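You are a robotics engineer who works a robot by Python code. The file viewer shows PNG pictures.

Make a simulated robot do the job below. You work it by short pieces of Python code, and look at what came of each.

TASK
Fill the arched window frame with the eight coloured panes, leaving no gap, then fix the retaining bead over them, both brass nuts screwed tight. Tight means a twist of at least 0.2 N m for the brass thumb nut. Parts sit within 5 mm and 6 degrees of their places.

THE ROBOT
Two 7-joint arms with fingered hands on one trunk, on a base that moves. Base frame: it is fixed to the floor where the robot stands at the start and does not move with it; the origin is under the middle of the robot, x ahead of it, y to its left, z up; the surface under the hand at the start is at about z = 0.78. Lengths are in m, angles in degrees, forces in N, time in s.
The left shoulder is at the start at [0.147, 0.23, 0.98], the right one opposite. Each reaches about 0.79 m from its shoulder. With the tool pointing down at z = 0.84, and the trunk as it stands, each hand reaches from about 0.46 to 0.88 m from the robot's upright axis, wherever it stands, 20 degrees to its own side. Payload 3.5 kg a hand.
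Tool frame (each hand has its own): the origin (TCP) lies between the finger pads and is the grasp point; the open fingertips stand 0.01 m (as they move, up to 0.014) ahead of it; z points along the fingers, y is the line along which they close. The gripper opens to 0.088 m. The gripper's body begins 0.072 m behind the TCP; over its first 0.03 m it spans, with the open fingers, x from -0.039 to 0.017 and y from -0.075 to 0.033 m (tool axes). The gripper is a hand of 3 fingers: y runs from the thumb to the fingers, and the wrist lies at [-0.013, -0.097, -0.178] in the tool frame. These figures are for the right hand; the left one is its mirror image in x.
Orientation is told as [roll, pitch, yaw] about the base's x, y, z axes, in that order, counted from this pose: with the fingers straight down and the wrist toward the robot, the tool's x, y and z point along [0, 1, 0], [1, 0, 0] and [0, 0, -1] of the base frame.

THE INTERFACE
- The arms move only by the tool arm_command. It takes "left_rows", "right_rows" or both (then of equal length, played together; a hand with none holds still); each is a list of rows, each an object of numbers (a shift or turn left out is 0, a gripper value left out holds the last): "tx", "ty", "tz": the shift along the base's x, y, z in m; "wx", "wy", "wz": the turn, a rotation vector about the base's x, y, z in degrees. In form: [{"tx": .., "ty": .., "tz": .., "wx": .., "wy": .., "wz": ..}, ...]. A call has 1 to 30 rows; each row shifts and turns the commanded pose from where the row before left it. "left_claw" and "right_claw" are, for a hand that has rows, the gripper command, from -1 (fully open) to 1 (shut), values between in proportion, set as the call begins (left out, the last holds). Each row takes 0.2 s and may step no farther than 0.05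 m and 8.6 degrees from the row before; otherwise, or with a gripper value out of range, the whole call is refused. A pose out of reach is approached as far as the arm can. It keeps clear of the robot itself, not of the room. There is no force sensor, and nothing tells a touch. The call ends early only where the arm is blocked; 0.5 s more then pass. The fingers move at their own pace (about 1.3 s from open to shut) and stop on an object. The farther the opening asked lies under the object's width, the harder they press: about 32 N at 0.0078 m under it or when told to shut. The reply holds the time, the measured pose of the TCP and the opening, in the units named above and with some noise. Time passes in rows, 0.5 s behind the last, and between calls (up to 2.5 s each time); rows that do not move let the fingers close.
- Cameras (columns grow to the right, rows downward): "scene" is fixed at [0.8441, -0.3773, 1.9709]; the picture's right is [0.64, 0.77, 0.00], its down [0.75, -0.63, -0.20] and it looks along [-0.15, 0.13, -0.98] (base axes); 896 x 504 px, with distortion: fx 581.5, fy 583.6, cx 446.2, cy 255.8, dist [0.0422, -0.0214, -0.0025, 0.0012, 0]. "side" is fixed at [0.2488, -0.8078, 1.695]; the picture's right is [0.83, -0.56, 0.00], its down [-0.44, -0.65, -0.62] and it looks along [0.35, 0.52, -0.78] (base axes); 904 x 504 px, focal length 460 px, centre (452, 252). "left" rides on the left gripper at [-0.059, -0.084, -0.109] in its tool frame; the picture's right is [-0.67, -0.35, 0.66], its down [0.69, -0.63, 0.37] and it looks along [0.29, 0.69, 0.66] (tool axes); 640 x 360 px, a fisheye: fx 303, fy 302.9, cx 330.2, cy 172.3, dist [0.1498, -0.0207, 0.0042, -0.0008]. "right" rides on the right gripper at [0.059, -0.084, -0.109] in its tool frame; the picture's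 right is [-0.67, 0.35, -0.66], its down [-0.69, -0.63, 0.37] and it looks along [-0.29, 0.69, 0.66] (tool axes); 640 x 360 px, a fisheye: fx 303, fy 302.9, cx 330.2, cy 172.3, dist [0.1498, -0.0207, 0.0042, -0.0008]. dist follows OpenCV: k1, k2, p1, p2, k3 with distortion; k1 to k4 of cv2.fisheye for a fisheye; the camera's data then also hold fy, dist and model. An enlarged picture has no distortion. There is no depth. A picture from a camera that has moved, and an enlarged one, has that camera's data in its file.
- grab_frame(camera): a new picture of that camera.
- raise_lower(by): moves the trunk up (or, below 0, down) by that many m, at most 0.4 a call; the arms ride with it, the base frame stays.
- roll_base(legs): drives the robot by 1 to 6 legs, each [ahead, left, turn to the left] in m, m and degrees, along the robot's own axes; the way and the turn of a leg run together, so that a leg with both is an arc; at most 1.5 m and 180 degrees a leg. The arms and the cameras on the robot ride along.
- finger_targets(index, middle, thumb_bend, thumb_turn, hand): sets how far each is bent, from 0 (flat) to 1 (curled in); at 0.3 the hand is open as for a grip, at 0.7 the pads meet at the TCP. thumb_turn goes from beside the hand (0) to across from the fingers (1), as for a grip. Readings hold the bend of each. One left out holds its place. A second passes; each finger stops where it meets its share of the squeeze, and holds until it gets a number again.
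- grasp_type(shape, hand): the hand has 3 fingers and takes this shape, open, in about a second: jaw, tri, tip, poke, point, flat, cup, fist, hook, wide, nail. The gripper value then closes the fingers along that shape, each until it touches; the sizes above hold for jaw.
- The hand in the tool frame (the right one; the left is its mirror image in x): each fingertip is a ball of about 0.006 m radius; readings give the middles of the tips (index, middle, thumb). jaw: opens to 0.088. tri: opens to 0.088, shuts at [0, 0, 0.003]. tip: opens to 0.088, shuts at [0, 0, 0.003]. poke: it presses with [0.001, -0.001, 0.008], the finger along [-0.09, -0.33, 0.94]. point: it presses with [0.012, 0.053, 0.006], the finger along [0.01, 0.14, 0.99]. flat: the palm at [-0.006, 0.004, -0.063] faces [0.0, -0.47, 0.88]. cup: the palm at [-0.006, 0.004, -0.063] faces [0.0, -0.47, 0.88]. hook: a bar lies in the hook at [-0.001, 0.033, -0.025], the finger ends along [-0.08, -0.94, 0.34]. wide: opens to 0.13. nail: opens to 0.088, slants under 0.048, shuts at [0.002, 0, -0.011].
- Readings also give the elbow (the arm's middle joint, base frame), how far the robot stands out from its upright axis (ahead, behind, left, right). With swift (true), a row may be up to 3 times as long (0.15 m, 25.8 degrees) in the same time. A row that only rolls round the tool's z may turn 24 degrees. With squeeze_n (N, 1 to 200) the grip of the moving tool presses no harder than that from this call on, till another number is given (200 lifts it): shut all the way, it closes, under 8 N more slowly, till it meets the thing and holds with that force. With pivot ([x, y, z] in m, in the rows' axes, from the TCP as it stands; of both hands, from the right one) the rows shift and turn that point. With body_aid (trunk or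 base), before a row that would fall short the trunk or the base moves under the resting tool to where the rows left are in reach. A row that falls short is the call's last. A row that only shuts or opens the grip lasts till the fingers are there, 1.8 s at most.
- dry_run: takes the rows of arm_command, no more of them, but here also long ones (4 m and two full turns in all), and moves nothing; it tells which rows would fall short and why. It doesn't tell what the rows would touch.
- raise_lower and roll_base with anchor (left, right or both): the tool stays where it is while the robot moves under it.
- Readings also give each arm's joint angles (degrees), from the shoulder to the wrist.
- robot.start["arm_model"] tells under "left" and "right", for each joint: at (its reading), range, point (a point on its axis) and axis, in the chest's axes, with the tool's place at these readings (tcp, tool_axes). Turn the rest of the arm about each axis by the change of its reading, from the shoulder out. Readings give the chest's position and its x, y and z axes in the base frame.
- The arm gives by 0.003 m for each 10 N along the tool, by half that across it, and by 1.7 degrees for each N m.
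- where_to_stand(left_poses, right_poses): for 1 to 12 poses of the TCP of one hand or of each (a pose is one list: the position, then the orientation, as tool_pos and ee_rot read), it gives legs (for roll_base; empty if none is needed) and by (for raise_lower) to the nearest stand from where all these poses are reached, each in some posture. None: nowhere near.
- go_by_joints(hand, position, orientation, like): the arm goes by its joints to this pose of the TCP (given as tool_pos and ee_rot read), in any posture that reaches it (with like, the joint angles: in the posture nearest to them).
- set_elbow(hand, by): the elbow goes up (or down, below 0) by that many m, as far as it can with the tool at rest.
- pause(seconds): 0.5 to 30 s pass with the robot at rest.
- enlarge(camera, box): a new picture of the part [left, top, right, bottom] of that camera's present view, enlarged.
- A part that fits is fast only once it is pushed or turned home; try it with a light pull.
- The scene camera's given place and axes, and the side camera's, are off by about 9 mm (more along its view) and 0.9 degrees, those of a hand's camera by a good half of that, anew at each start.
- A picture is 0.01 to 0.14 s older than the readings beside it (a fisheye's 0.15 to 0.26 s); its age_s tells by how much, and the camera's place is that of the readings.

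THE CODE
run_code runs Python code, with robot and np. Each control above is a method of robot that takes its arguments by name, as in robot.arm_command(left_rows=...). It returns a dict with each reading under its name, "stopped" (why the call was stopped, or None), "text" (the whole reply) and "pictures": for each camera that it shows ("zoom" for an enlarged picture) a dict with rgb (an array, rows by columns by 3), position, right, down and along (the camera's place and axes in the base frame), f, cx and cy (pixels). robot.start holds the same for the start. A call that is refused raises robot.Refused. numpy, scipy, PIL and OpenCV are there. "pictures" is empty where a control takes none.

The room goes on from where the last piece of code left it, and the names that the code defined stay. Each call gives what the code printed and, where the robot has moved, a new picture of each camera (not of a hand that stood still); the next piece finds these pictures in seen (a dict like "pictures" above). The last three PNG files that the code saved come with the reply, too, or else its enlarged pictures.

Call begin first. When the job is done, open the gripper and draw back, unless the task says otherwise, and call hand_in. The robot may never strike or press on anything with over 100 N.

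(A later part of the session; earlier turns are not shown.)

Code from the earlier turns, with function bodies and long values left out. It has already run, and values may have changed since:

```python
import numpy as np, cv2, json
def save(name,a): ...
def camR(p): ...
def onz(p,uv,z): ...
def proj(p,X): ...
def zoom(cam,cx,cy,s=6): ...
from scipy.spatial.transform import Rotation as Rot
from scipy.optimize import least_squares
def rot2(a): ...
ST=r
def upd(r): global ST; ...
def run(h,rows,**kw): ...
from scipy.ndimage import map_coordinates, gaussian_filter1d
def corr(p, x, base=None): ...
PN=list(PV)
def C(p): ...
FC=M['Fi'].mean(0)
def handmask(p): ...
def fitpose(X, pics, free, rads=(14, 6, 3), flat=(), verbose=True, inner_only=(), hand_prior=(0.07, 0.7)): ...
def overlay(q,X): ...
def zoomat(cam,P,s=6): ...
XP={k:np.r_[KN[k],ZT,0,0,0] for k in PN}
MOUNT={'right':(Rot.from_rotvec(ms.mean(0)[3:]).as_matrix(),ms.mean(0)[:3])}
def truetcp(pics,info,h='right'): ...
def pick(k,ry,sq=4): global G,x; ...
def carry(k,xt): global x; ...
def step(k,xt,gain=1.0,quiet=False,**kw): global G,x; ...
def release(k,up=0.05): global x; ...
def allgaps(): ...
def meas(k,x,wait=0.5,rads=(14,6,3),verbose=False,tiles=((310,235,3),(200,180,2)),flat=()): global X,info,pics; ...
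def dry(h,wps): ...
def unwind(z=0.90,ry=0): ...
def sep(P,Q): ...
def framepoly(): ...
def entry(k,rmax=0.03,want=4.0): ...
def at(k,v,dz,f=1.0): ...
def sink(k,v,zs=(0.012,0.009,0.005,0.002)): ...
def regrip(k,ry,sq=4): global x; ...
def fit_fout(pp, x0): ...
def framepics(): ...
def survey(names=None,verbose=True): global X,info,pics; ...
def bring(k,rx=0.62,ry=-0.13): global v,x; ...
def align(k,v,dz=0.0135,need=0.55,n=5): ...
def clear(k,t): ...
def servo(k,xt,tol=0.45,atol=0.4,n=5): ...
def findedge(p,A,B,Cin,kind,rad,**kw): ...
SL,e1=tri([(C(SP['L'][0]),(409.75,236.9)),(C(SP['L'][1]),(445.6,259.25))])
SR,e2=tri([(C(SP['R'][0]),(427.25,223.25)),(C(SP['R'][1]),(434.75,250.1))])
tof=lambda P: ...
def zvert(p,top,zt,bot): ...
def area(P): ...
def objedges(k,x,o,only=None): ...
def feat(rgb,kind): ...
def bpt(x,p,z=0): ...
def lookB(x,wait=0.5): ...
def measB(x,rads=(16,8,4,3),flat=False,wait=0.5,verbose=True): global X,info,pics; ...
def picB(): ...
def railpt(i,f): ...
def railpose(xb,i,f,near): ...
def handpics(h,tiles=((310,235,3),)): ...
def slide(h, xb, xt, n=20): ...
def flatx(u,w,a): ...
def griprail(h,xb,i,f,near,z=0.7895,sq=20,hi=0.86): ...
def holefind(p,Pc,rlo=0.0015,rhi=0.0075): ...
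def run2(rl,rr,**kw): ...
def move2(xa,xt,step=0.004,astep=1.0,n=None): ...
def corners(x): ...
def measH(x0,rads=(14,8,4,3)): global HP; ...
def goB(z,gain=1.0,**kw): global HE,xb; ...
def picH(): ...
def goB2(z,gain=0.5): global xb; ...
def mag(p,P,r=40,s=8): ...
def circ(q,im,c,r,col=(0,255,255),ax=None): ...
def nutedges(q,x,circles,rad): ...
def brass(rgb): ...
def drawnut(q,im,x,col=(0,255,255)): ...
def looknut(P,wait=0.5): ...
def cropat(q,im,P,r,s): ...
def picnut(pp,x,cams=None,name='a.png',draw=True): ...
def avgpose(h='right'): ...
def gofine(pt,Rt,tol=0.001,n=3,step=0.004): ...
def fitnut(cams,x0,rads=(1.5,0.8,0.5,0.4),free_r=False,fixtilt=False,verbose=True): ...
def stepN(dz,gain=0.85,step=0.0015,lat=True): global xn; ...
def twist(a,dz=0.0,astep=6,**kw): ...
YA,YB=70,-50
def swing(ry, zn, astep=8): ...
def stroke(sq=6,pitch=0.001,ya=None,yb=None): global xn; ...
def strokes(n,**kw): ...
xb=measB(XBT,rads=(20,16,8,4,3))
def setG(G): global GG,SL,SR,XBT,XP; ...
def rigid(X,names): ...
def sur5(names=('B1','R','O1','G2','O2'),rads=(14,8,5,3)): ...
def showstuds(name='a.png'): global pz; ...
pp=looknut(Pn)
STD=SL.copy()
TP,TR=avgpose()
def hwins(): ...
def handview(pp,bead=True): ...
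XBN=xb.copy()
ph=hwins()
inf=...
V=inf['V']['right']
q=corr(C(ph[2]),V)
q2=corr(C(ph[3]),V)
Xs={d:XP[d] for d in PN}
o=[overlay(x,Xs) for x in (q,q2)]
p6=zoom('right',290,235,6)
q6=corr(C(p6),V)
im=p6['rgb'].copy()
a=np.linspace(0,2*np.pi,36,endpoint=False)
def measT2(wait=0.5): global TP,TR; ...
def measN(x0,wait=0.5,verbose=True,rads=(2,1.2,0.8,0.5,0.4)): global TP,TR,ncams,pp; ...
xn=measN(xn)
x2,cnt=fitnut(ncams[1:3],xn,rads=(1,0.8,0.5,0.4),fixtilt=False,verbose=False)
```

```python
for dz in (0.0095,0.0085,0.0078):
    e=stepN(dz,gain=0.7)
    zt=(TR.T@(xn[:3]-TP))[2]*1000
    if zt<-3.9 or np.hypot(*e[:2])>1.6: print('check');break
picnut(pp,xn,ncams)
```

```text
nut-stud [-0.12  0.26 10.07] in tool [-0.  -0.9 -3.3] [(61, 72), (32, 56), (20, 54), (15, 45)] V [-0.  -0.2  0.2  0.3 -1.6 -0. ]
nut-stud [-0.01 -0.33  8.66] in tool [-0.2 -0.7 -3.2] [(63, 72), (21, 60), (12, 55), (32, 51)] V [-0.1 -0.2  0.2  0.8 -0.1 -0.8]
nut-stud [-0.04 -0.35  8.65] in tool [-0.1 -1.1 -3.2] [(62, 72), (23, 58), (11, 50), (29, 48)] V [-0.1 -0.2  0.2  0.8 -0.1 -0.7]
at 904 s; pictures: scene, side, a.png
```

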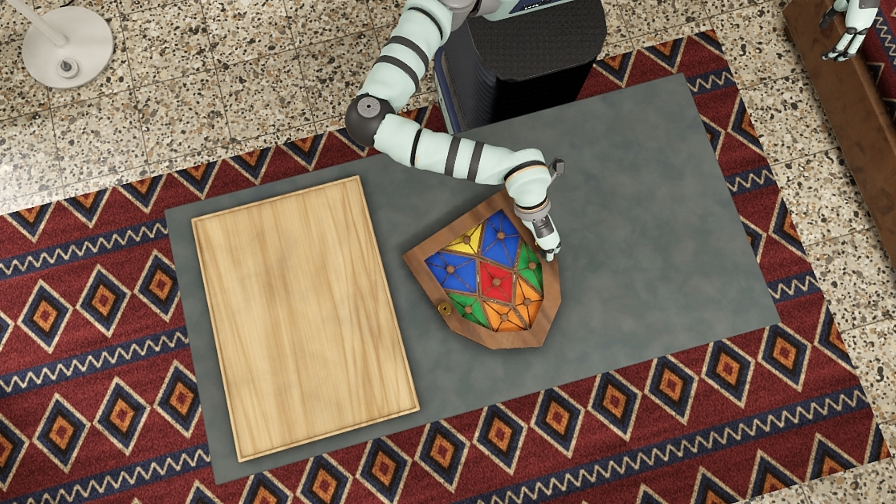

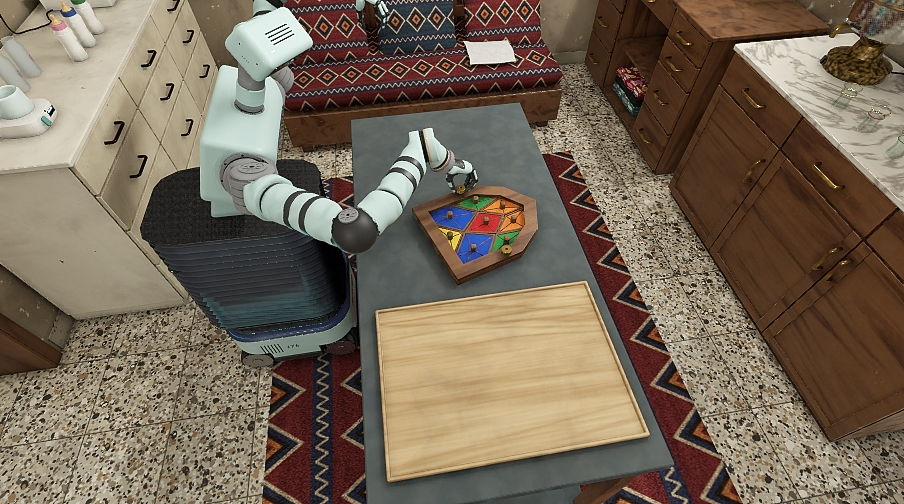

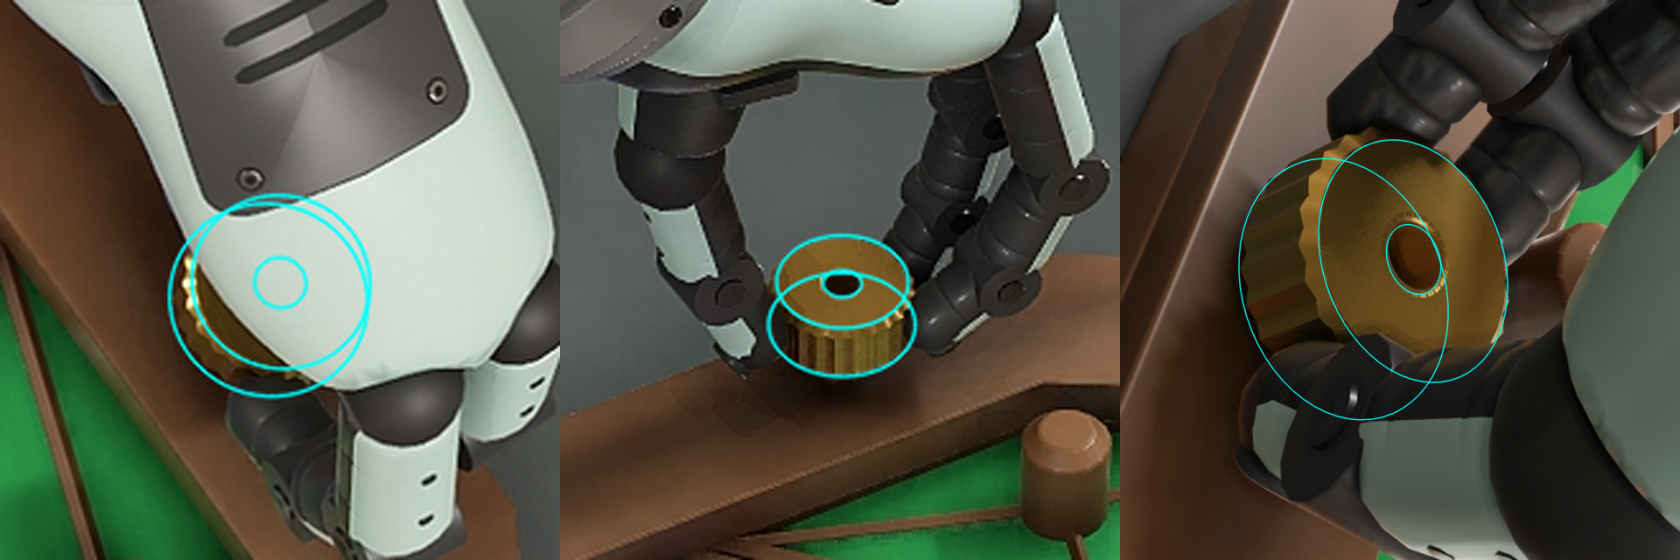

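```python
twist(-60,-0.0005)
xn=measN(xn)
import time
t0=time.time()
print(strokes(2),time.time()-t0,YA,YB)
picnut(pp,xn,ncams)
```

```text
nut-stud [-0.42 -0.2   8.15] in tool [ 1.1 -0.8 -4.4] [(34, 72), (41, 61), (67, 72), (9, 43)] V [-0.  -0.1 -0.1  1.3  0.9  0.6]
centred [ 0.6 -0.6 -0.1] nut [-0.58 -0.24  7.96] in tool [-2.  -3.1 -3.2] yaw -74.0 [[0.0073, 0.0111, 0.0029], [-0.0083, 0.013, 0.0026], [0.0002, -0.0189, 0.0025]]
centred [ 0.2 -0.3 -0.3] nut [-0.33 -0.12  7.43] in tool [ 0.1 -2.1 -3.3] yaw -74.4 [[0.0072, 0.0129, 0.0035], [-0.0081, 0.0127, 0.0043], [-0.0013, -0.0175, 0.0026]]
False 107.66536331176758 70 -50
at 934 s; pictures: scene, right, side, a.png
```

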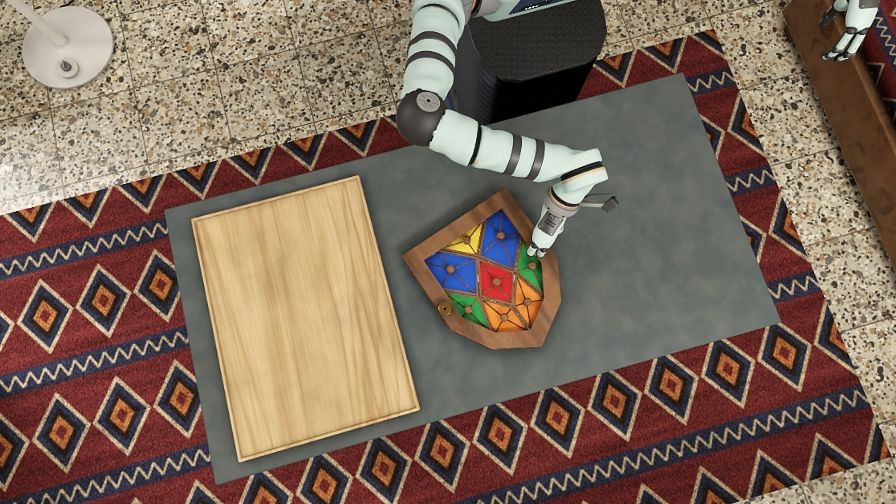

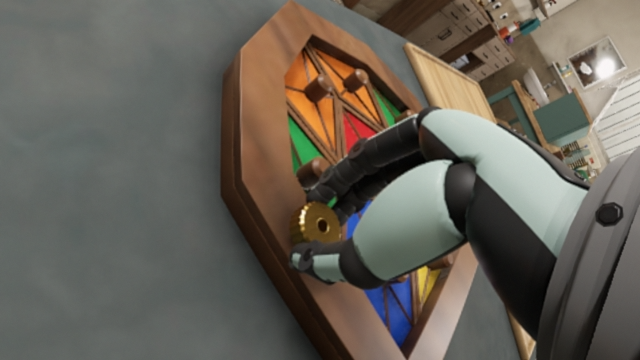

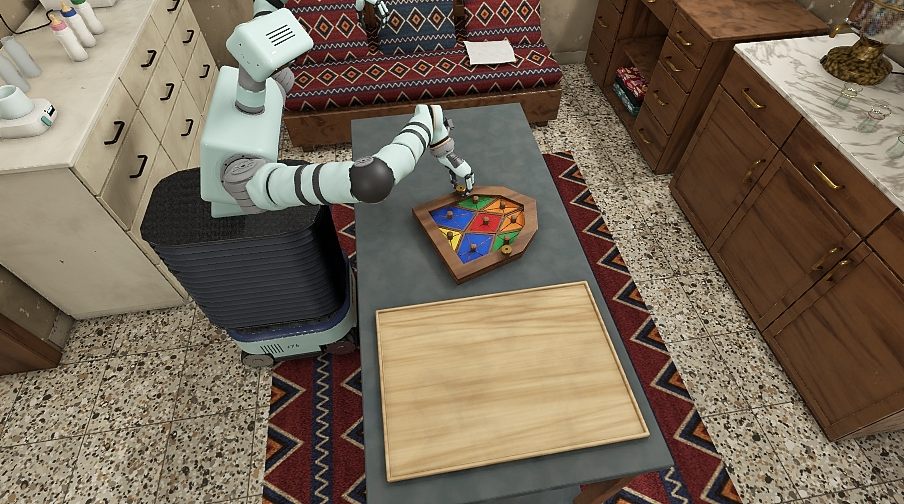

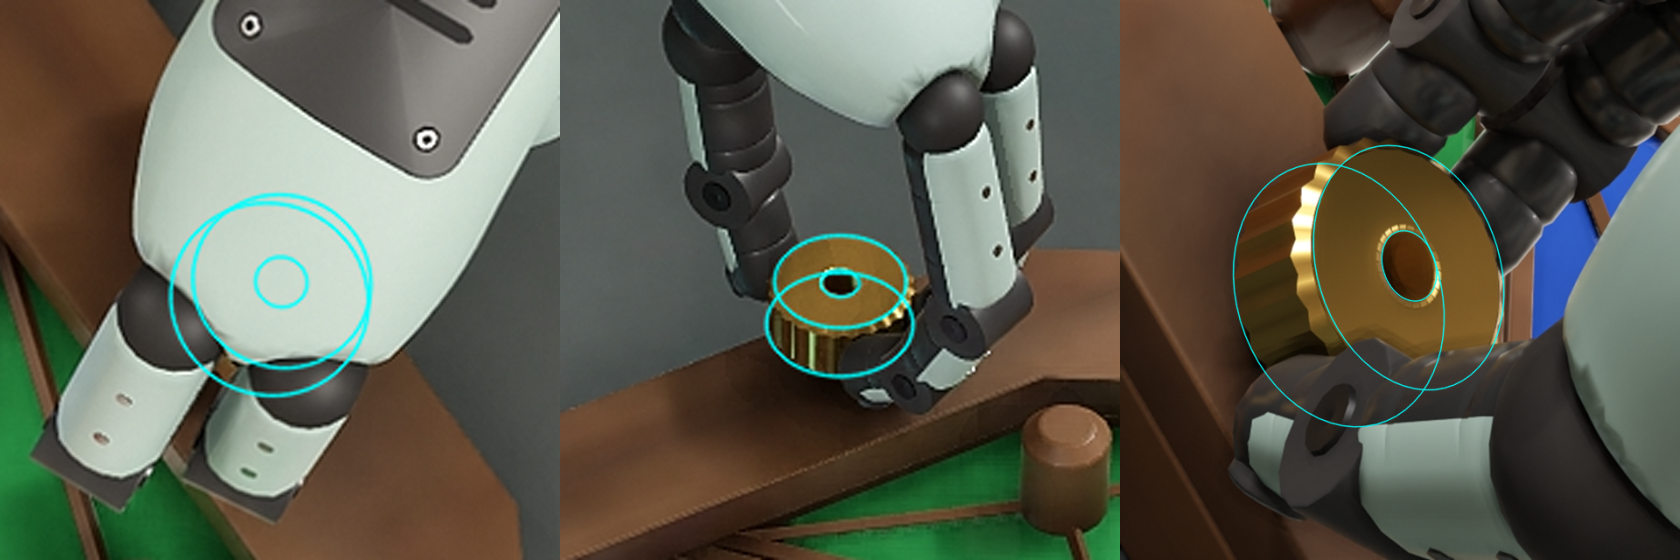

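```python
for i in range(4):
    stroke()
    if np.hypot(*(xn[:2]-STD[:2]))>0.0015: print('off axis');break
```

```text
centred [ 0.8 -0.7  0.2] nut [-0.48 -0.23  7.24] in tool [-2.6 -1.3 -2.6] yaw -74.1 [[0.0074, 0.013, 0.0028], [-0.0069, 0.0149, 0.0033], [0.0006, -0.017, 0.0017]]
centred [-0.4  0.6  0.3] nut [-0.22 -0.17  6.81] in tool [ 0.7 -1.8 -3.5] yaw -74.2 [[0.007, 0.0135, 0.0037], [-0.0076, 0.0128, 0.0029], [-0.0011, -0.0181, 0.002]]
centred [ 0.3 -0.7  0.3] nut [-0.13 -0.1   6.55] in tool [ 0.3 -2.3 -2.8] yaw -74.0 [[0.0086, 0.0133, 0.0032], [-0.0058, 0.0131, 0.0033], [0.0006, -0.0196, 0.0015]]
centred [ 0.1  0.8 -0.4] nut [0.16 0.04 6.29] in tool [-0.8 -0.3 -2.5] yaw -74.5 [[0.0067, 0.0148, 0.0032], [-0.006, 0.0151, 0.0018], [-0.0003, -0.0166, 0.0019]]
at 988 s; pictures: scene, right, side, 2476_zoom.png, 2477_zoom.png, 2478_zoom.png
```

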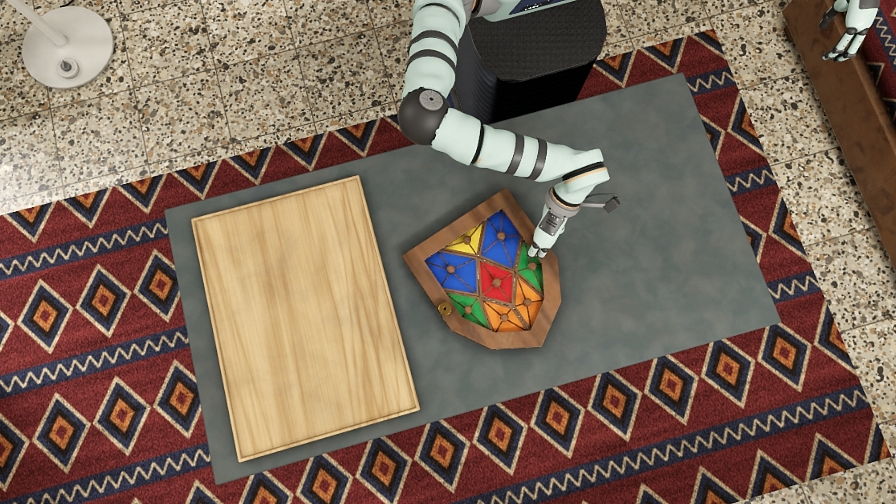

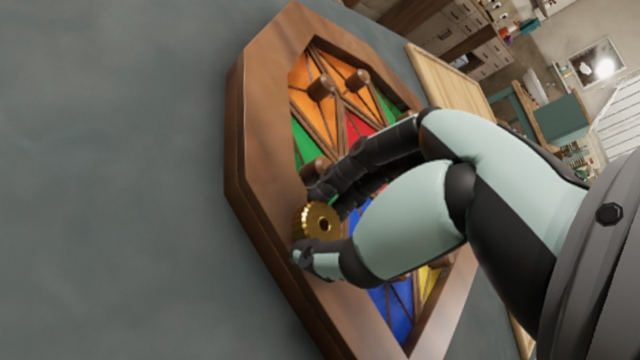

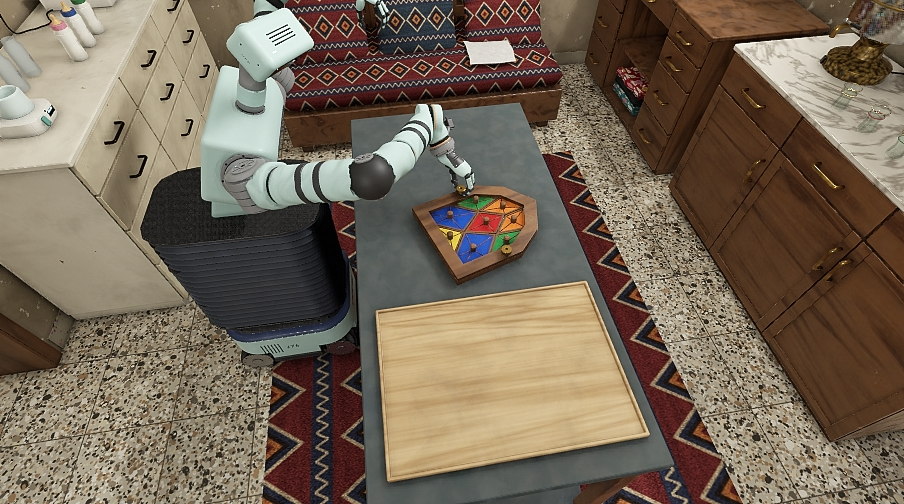

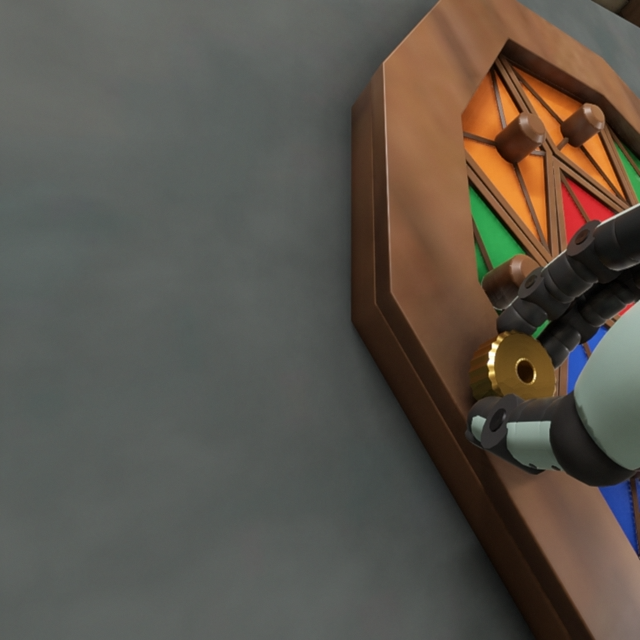

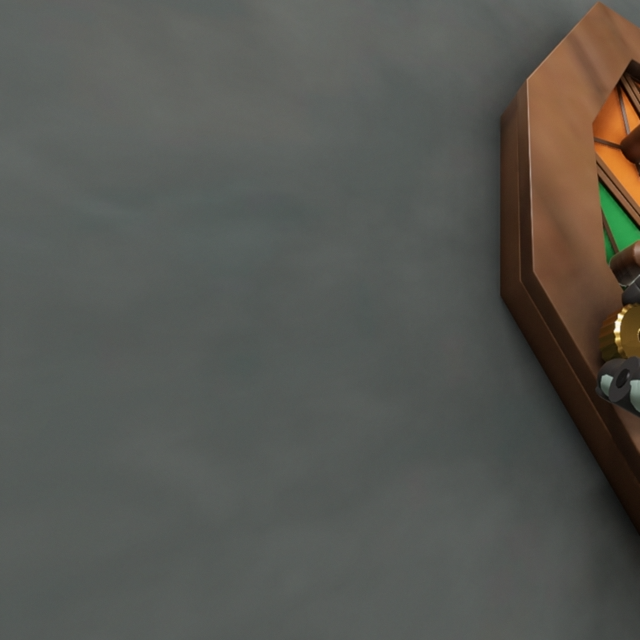

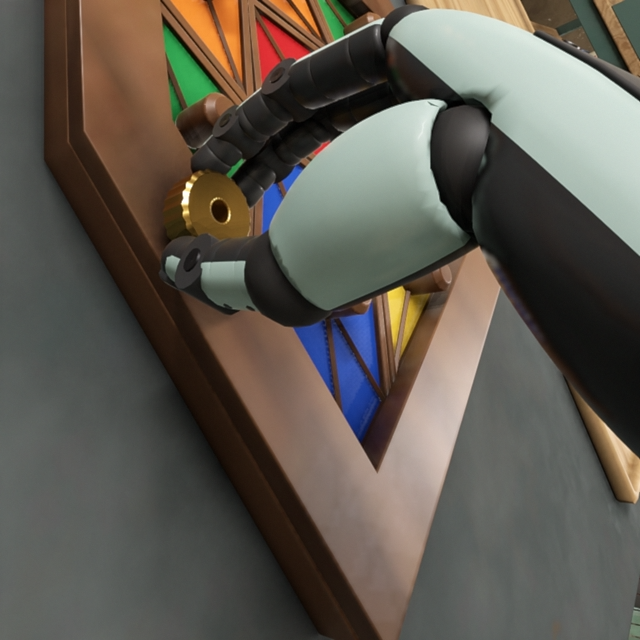

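```python
for i in range(4):
    stroke()
    if np.hypot(*(xn[:2]-STD[:2]))>0.0015: print('off axis');break
picnut(pp,xn,ncams)
```

```text
centred [-0.7 -0.   0.5] nut [0.06 0.04 6.09] in tool [ 0.4 -2.6 -3.4] yaw -74.3 [[0.0061, 0.0136, 0.0039], [-0.0079, 0.0128, 0.0043], [-0.0006, -0.0177, 0.0032]]
centred [ 0.3 -0.1 -0.1] nut [-0.03  0.    5.82] in tool [-0.5 -2.2 -2.8] yaw -74.1 [[0.0066, 0.0128, 0.0033], [-0.0078, 0.0132, 0.003], [0.0003, -0.0183, 0.0032]]
centred [ 0.1 -0.   0.8] nut [0.85 0.64 5.58] in tool [ 1.1 -2.  -2.5] yaw -74.2 [[0.0075, 0.0151, 0.0027], [-0.0076, 0.0117, 0.0032], [-0.0005, -0.0181, 0.0027]]
  (readings)
  (readings)
centred [ 2.3 -0.8  1.3] nut [0.67 0.41 5.23] in tool [-2.7 -2.4 -1.9] yaw -74.4 [[0.0064, 0.0127, 0.0028], [-0.0069, 0.0136, 0.0028], [0.0007, -0.0184, 0.0016]]
at 1045 s; pictures: scene, right, side, a.png
```

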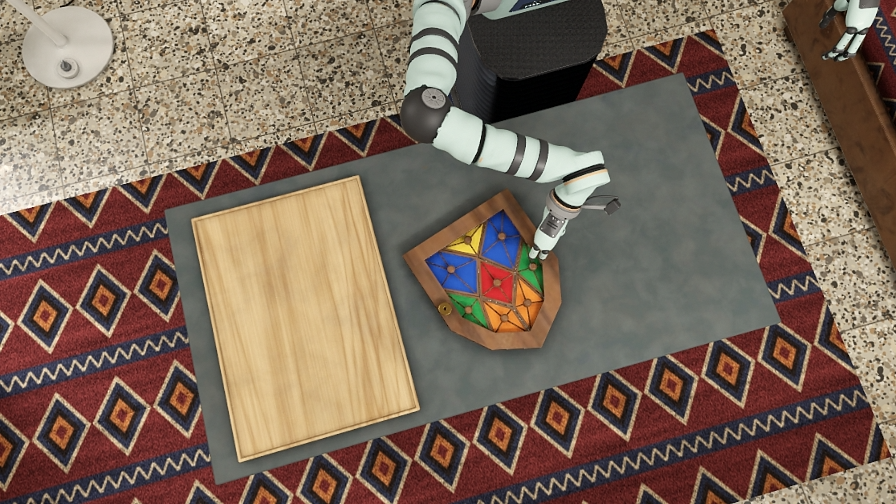

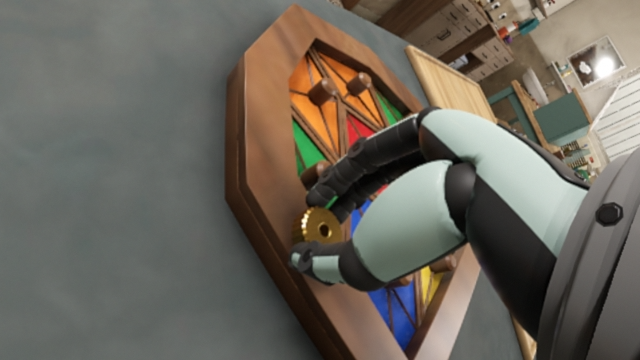

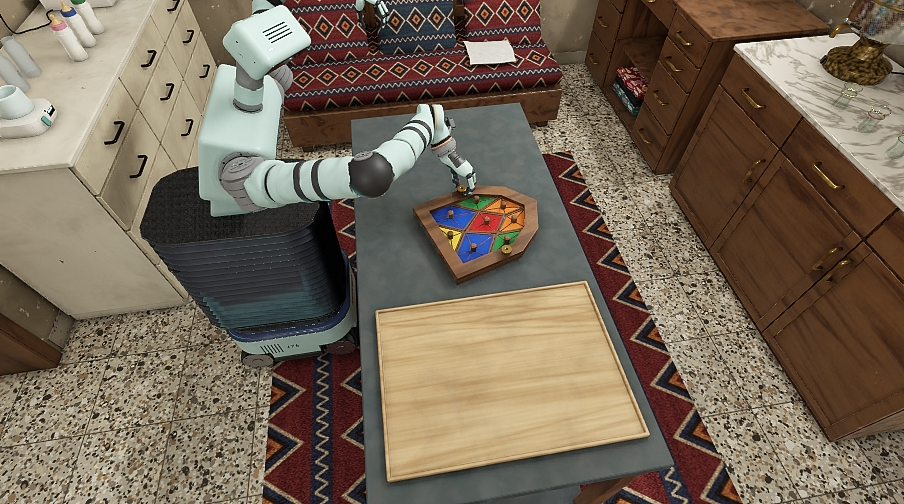

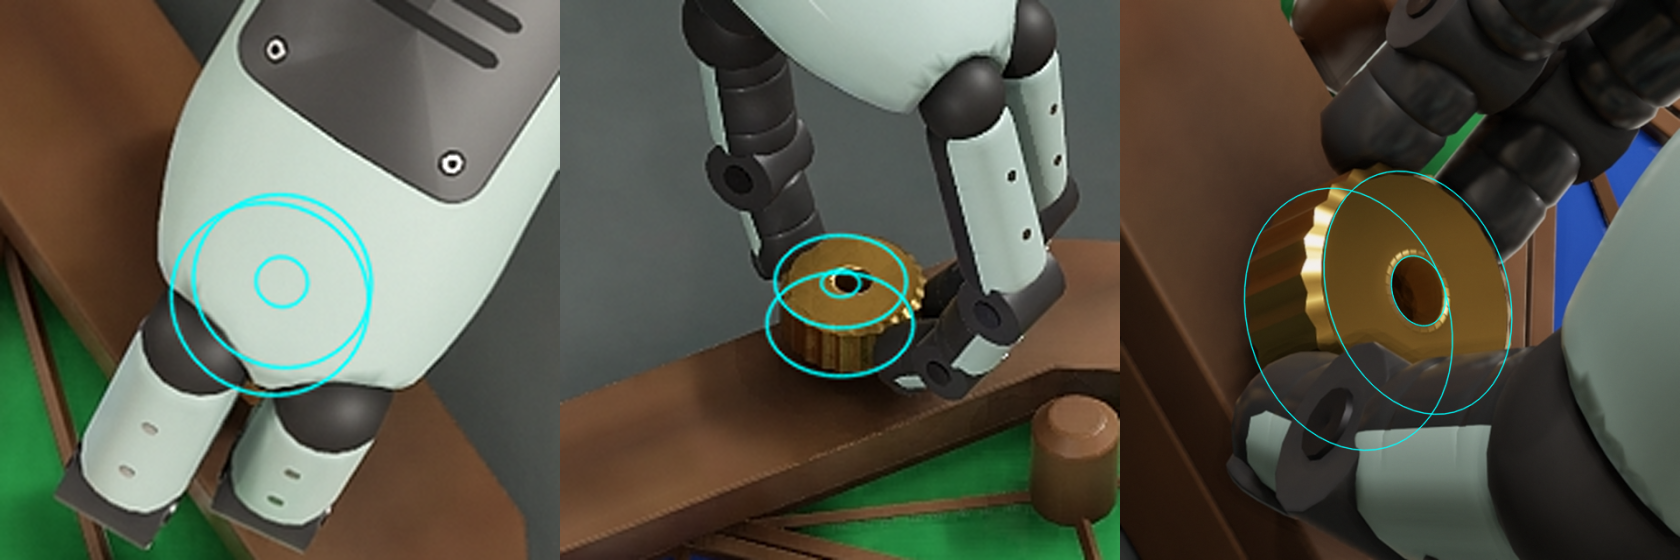

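```python
run('right',[dict(tx=0)]*2,right_claw=0.12)
XBN0=None
def updG(names=('B1','R','O1','O2','G2'),rads=(12,7,4,3),verbose=True):
    global XBN,STD
    G0=GG.copy()
    X5,inf=sur5(names,rads)
    G,res=rigid(X5,list(names))
    # carry the bead along
    b=XBN.copy();b[:2]=FC+rot2(G[2]-G0[2])@(b[:2]-FC-G0[:2])+G[:2];b[5]+=G[2]-G0[2];XBN=b
    old=(SL if WHICH=='L' else SR).copy();setG(G);STD=(SL if WHICH=='L' else SR).copy()
    if verbose: print('G',np.round(G*[1000,1000,1],2),'stud moved',np.round((STD-old)[:2]*1000,2),'res',np.abs(res).max())
    return G
WHICH='L'
upd(robot.pause(seconds=0.5))
t0=time.time();updG();updG();print(time.time()-t0)
xn=measN(np.r_[STD+[0,0,0.0052],0,0,0],rads=(1.5,0.8,0.5,0.4))
picnut(pp,xn,ncams)
```

```text
G [-0.98 -2.09 -1.67] stud moved [ 2.83 -0.1 ] res 0.12
G [-0.98 -2.09 -1.68] stud moved [ 0.01 -0.  ] res 0.12
20.710038661956787
nut-stud [-0.02 -0.09  4.92] in tool [-3.4 -3.  -1.9] [(41, 72), (39, 57), (70, 72), (18, 57)] V [-0.1 -0.  -0.1 -0.1  1.   0.5]
at 1047 s; pictures: scene, right, side, a.png
```

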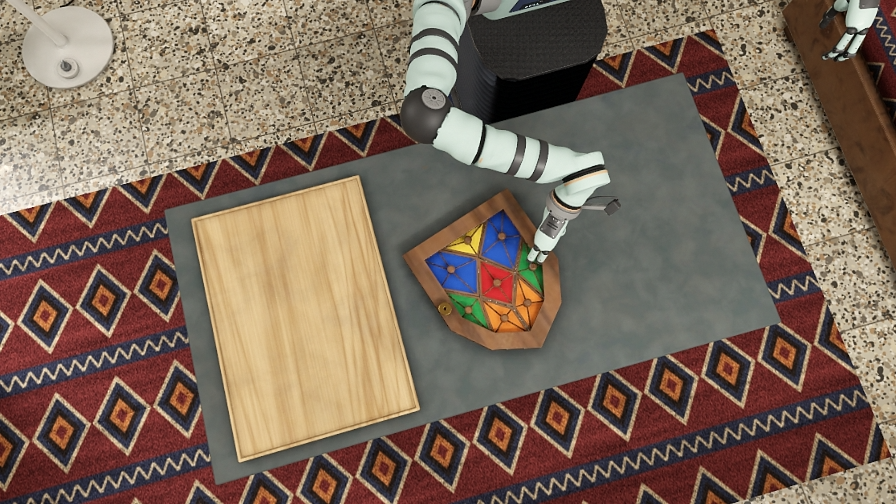

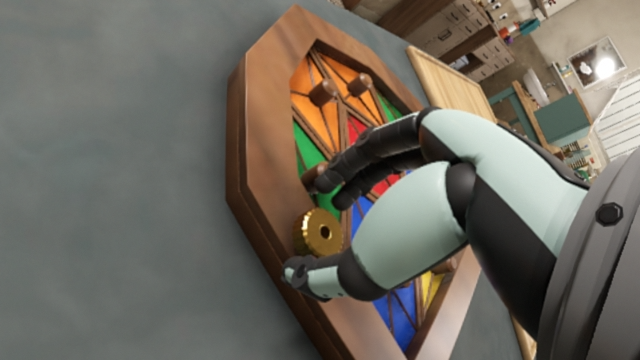

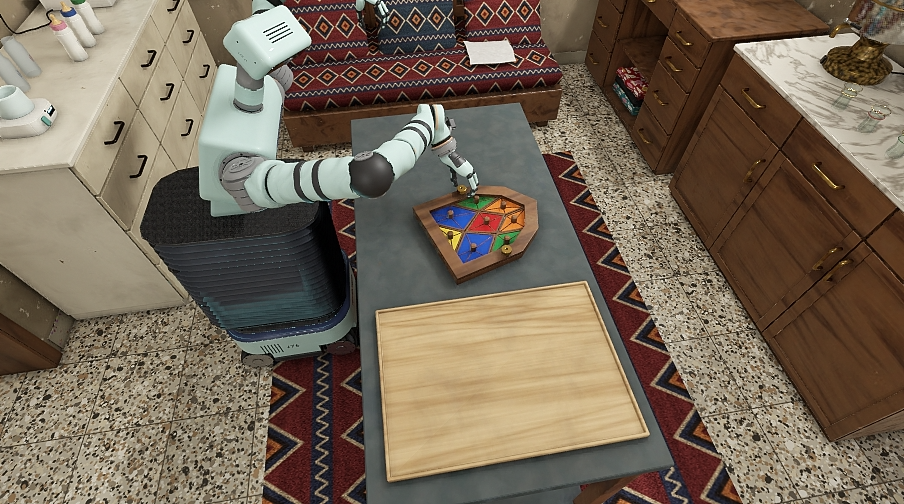

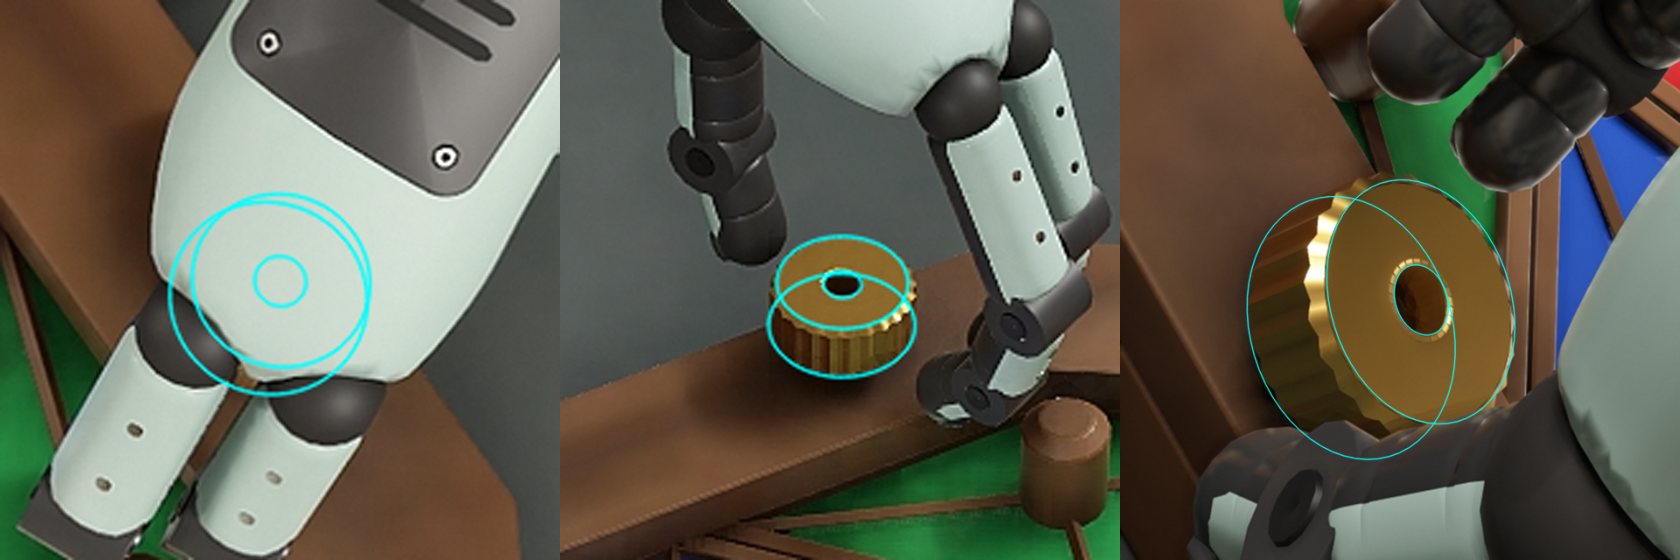

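```python
e=swing(10,xn[2]);print(e)
Pn=SR+[0,0,-0.004]
pr=zoomat('right',Pn,6)
q=C(pr);print(proj(q,Pn[None]),q['position'])
save('a.png',pr['rgb'])
ps=zoomat('side',STD);save('b.png',cv2.resize(ps['rgb'][150:360,340:570],None,fx=3,fy=3,interpolation=cv2.INTER_CUBIC))
```

```text
[-0.0005  0.0008  0.0001]
[[1714.7932 1831.95  ]] [0.6953 0.0063 0.932 ]
at 1050 s; pictures: scene, right, side, a.png, b.png
```

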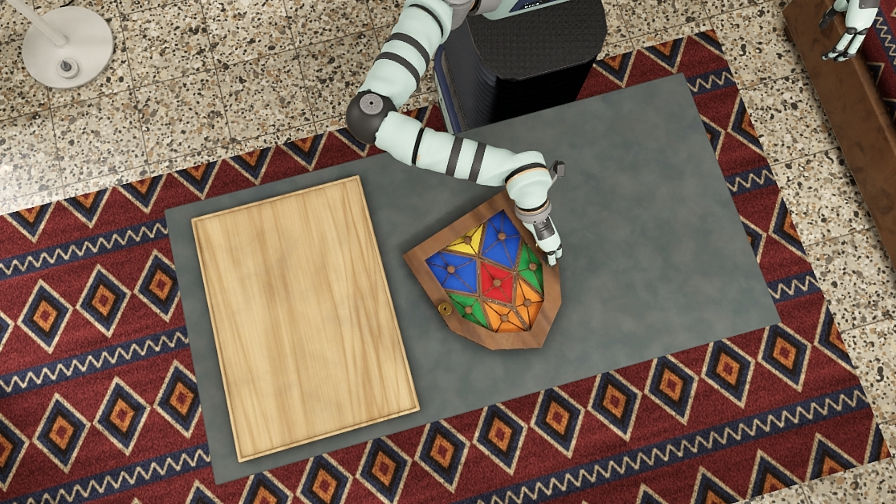

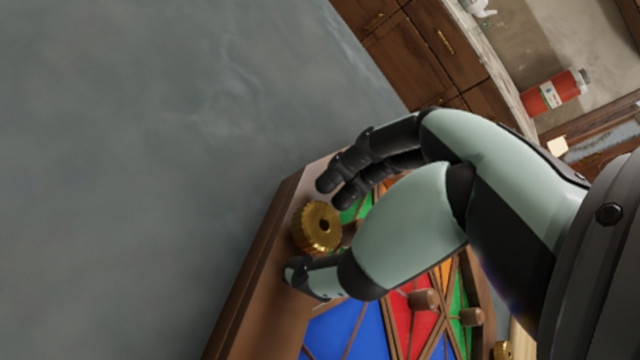

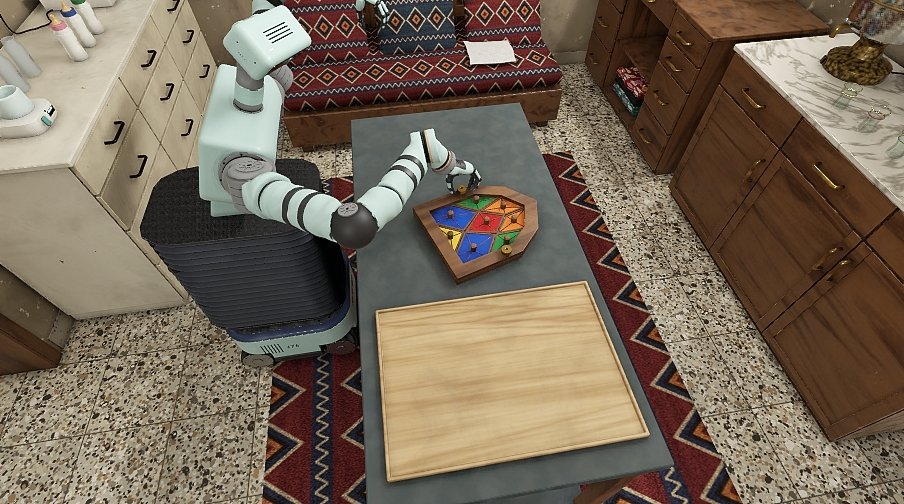

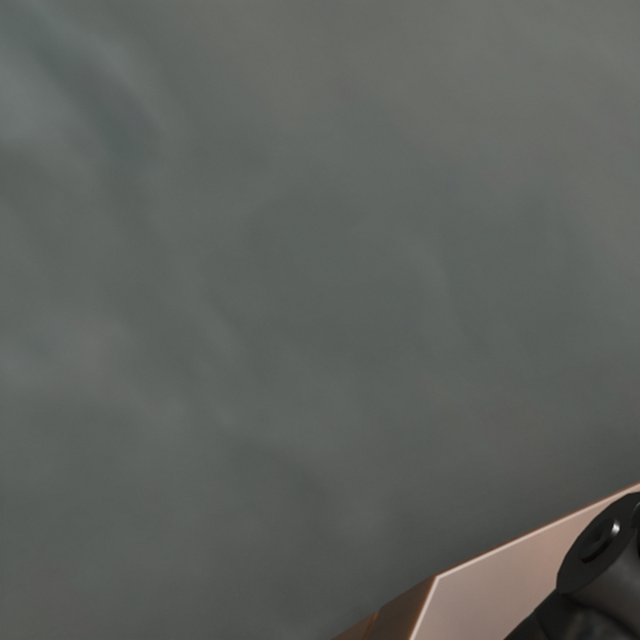

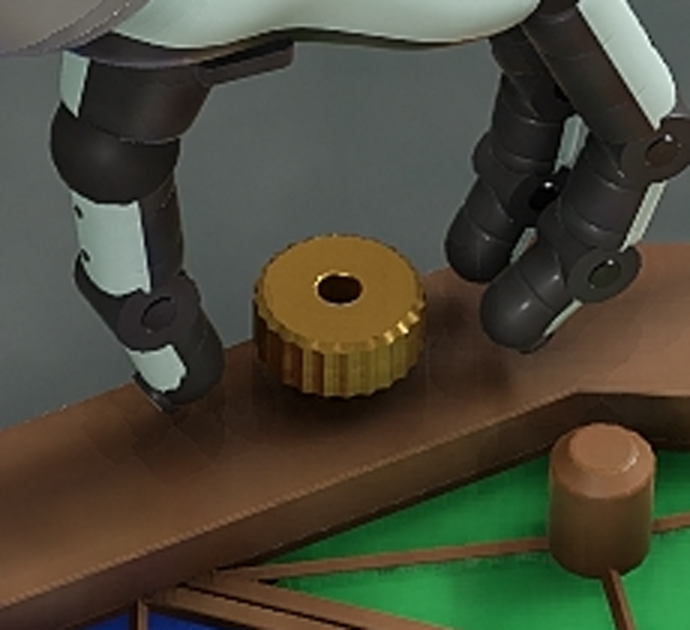

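```python
pr=robot.enlarge(camera='right',box=[470,310,530,360])['pictures']['zoom']
im=pr['rgb'].astype(np.float32);im=np.clip(255*(im/255)**0.6,0,255).astype(np.uint8)
save('a.png',im)
```

```text
at 1050 s; pictures: a.png
```

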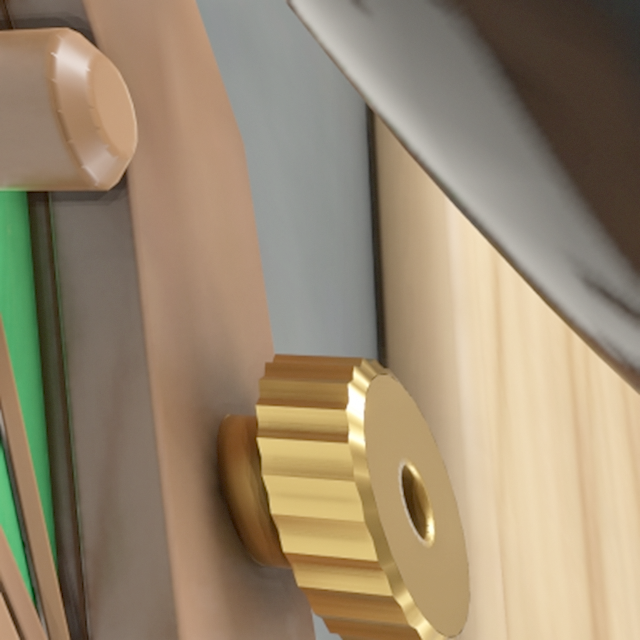

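```python
def unwrap(p,q,top,r=0.0126,zs=np.linspace(-0.003,-0.008,8),half=55):
    az0=np.degrees(np.arctan2(*(q['position']-top)[[1,0]]))
    a=az0+np.arange(-half,half+0.01,0.5);ar=np.radians(a)
    L=p['rgb'].astype(np.float32)
    pts=np.stack([top+np.c_[r*np.cos(ar),r*np.sin(ar),z+0*ar] for z in zs])
    u=proj(q,pts.reshape(-1,3))
    v=np.stack([map_coordinates(L[...,c],[u[:,1],u[:,0]],order=1).reshape(len(zs),-1).mean(0) for c in range(3)],1)
    return a,v
def knurl(p,q,top,N=24,**kw):
    a,v=unwrap(p,q,top,**kw);l=np.log(v[:,:2].mean(1)+8)
    brass=(v[:,0]>1.6*v[:,2]).astype(float)
    l=l-gaussian_filter1d(l,20);w=np.hanning(len(a))*gaussian_filter1d(brass,3)**2
    z=(w*l*np.exp(1j*N*np.radians(a))).sum()/max(w.sum(),1e-6)
    return np.degrees(np.angle(z))/N,abs(z)
xn=measN(xn)
for N in range(18,31): print(N,np.round(knurl(pp[1],ncams[1],xn[:3],N),3),np.round(knurl(pp[2],ncams[2],xn[:3],N,half=40),3))
a,v=unwrap(pp[1],ncams[1],xn[:3]);a2,v2=unwrap(pp[2],ncams[2],xn[:3])
save('a.png',cv2.resize(np.clip(np.vstack([np.repeat(v[None],20,0),np.repeat(v2[None],20,0)])*1.5,0,255).astype(np.uint8),None,fx=4,fy=4))
```

```text
nut-stud [-0.04 -0.5   5.4 ] in tool [ 0.1 -1.6 -4. ] [(56, 72), (37, 66), (46, 64), (25, 68)] V [ 0.  -0.2  0.1  0.2 -0.7  0.1]
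18 [-9.265  0.043] [-5.854  0.039]
19 [3.041 0.06 ] [1.995 0.043]
20 [-3.807  0.075] [-8.997  0.046]
21 [7.147 0.085] [-1.862  0.046]
22 [0.718 0.089] [4.559 0.045]
23 [-5.188  0.087] [-5.303  0.04 ]
24 [4.366 0.081] [0.57  0.033]
25 [-1.26   0.071] [5.832 0.025]
26 [-6.442  0.06 ] [-3.464  0.016]
27 [2.128 0.048] [0.441 0.01 ]
28 [-2.73   0.035] [3.536 0.01 ]
29 [5.17  0.024] [-5.057  0.014]
30 [0.442 0.015] [-0.592  0.017]
at 1050 s; pictures: scene, side, a.png
```

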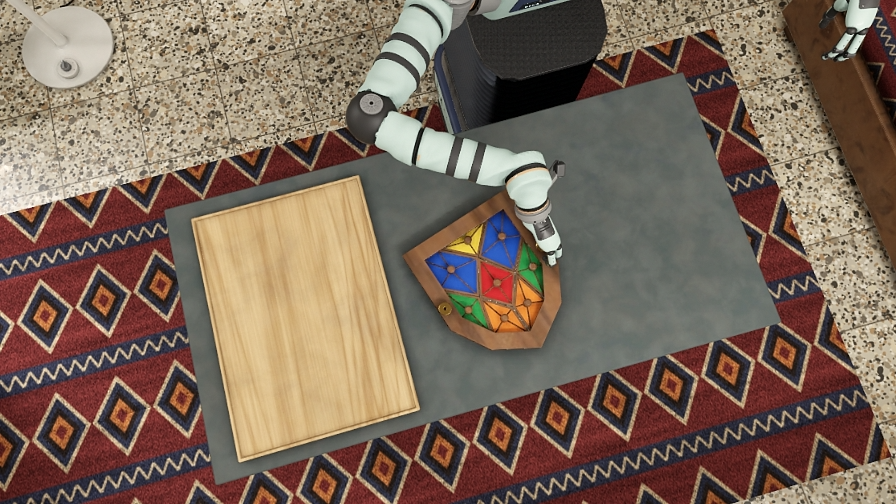

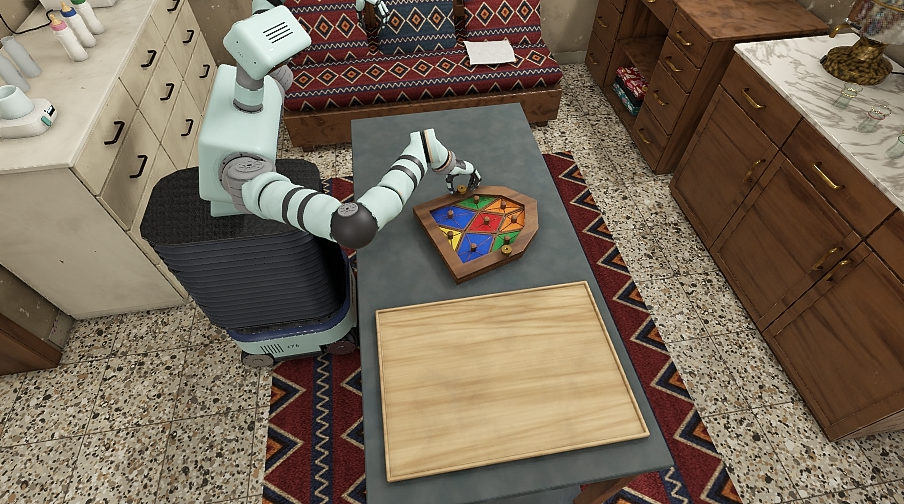

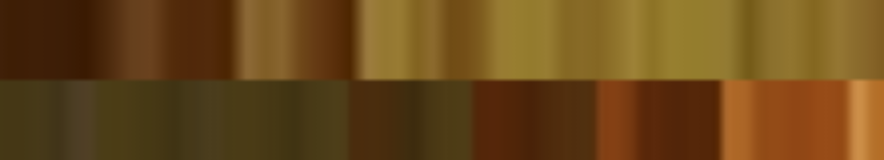

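```python
def camRs(n=4):
    Rs=[]
    for i in range(n):
        q=robot.grab_frame(camera='right')['pictures']['right'];Rs.append(camR(q).T@MOUNT['right'][0].T)
    return Rot.from_matrix(np.array(Rs))
t0=time.time();Rs=camRs(6);print(time.time()-t0);m=Rs.mean();print(np.round((Rs*m.inv()).as_rotvec(degrees=True),3))
def otherpos():
    S=(SR if WHICH=='L' else SL)+[0,0,0.004]
    p=zoomat('scene',S);im=p['rgb'].astype(np.float32);q=C(p)
    r,g,b=im[...,0],im[...,1],im[...,2]
    m=((g>0.66*r)&(g<0.9*r)&(b<0.45*g)&(r>50)).astype(np.float32)
    k=cv2.GaussianBlur(m,(0,0),18);j=np.unravel_index(k.argmax(),k.shape)
    P=onz(q,np.array([[j[1],j[0]]],float),S[2])[0]
    h=holefind(p,P,0.0015,0.0055)
    return (h[0] if h is not None and np.linalg.norm(h[0]-P)<0.005 else P)[:2]
t0=time.time()
for i in range(2): print((otherpos()-SR[:2])*1000)
print(time.time()-t0)
print(ST.keys())
```

```text
4.406934499740601
[[-0. -0.  0.]
 [-0. -0.  0.]
 [-0. -0.  0.]
 [-0. -0.  0.]
 [-0. -0.  0.]
 [-0. -0.  0.]]
[-0.3518 -0.0643]
[-0.351  -0.0642]
2.706813097000122
dict_keys(['stopped', 'text', 'time', 'left_tool_pos', 'left_ee_rot', 'left_gripper_width', 'left_shape', 'left_bend', 'left_fingertips', 'left_joint angles', 'left_elbow', 'right_tool_pos', 'right_ee_rot', 'right_gripper_width', 'right_shape', 'right_bend', 'right_fingertips', 'right_joint angles', 'right_elbow', 'trunk travel left (down, up)', 'robot x, y, heading', 'stands out', 'chest position', 'chest axes', 'pictures'])
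at 1050 s; pictures: 2619_zoom.png, 2620_zoom.png
```

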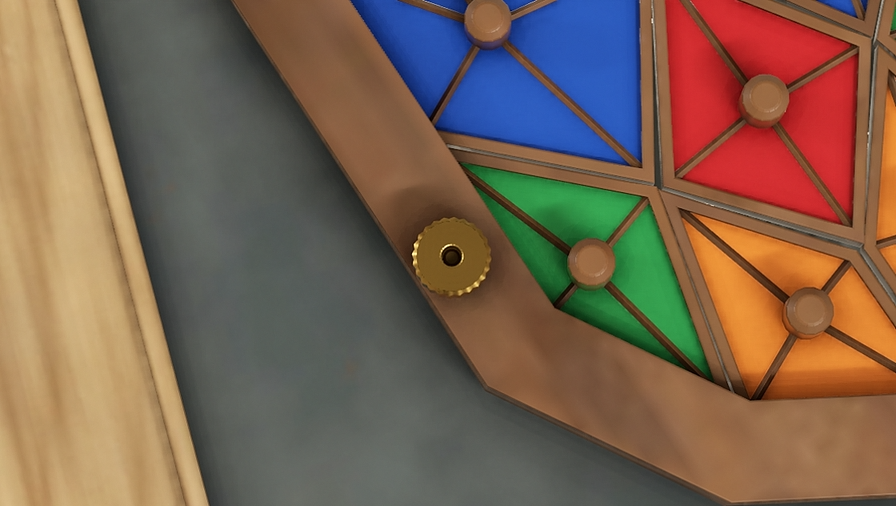

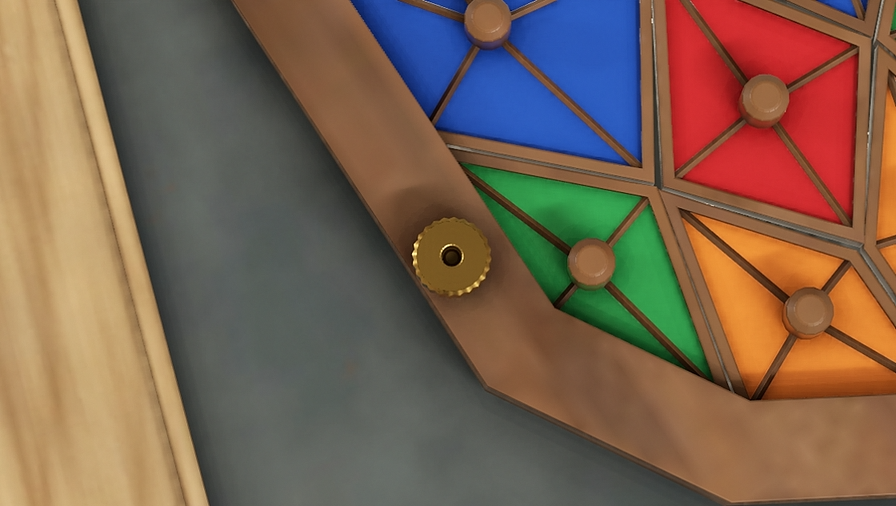

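```python
def bgpic(): return zoom('right',470,70,2)
def bgrot(pa,pb):
    # rotation of the hand between two pictures, from the far background
    ga,gb=[cv2.cvtColor(p['rgb'],cv2.COLOR_RGB2GRAY) for p in (pa,pb)]
    q=C(pa);H,W=ga.shape
    f0=cv2.goodFeaturesToTrack(ga,400,0.01,8,blockSize=7)
    if f0 is None: return None
    f1,s,e=cv2.calcOpticalFlowPyrLK(ga,gb,f0,None,winSize=(25,25),maxLevel=3)
    f0=f0[s[:,0]>0,0];f1=f1[s[:,0]>0,0]
    ray=lambda p,f:(lambda d:d/np.linalg.norm(d,axis=1)[:,None])(np.c_[(f[:,0]-p['cx'])/p['f'],(f[:,1]-p['cy'])/p['f'],np.ones(len(f))])
    Rc=camR(q);d0=ray(pa,f0)@Rc;d1=ray(pb,f1)@Rc
    hm=handmask(pa);ok=d0[:,2]>-0.35
    if hm is not None:
        k=hm[np.clip(f0[:,1].astype(int),0,H-1),np.clip(f0[:,0].astype(int),0,W-1)];ok&=~k.astype(bool) if HMPOS else k.astype(bool)
    d0,d1=d0[ok],d1[ok]
    if len(d0)<8: return None
    s=least_squares(lambda v:np.degrees(Rot.from_rotvec(np.radians(v)).apply(d1)-d0).ravel(),np.zeros(3),loss='cauchy',f_scale=0.02)
    return np.round(s.x,3),len(d0)
pa=bgpic();hm=handmask(pa);print(type(hm),None if hm is None else (hm.shape,hm.dtype,hm.mean()))
im=pa['rgb'].copy()
if hm is not None: im[hm.astype(bool)]//=3
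save('a.png',np.hstack([pa['rgb'],im]))
```

```text
<class 'numpy.ndarray'> ((640, 640), dtype('bool'), np.float64(0.02812744140625))
at 1050 s; pictures: a.png
```

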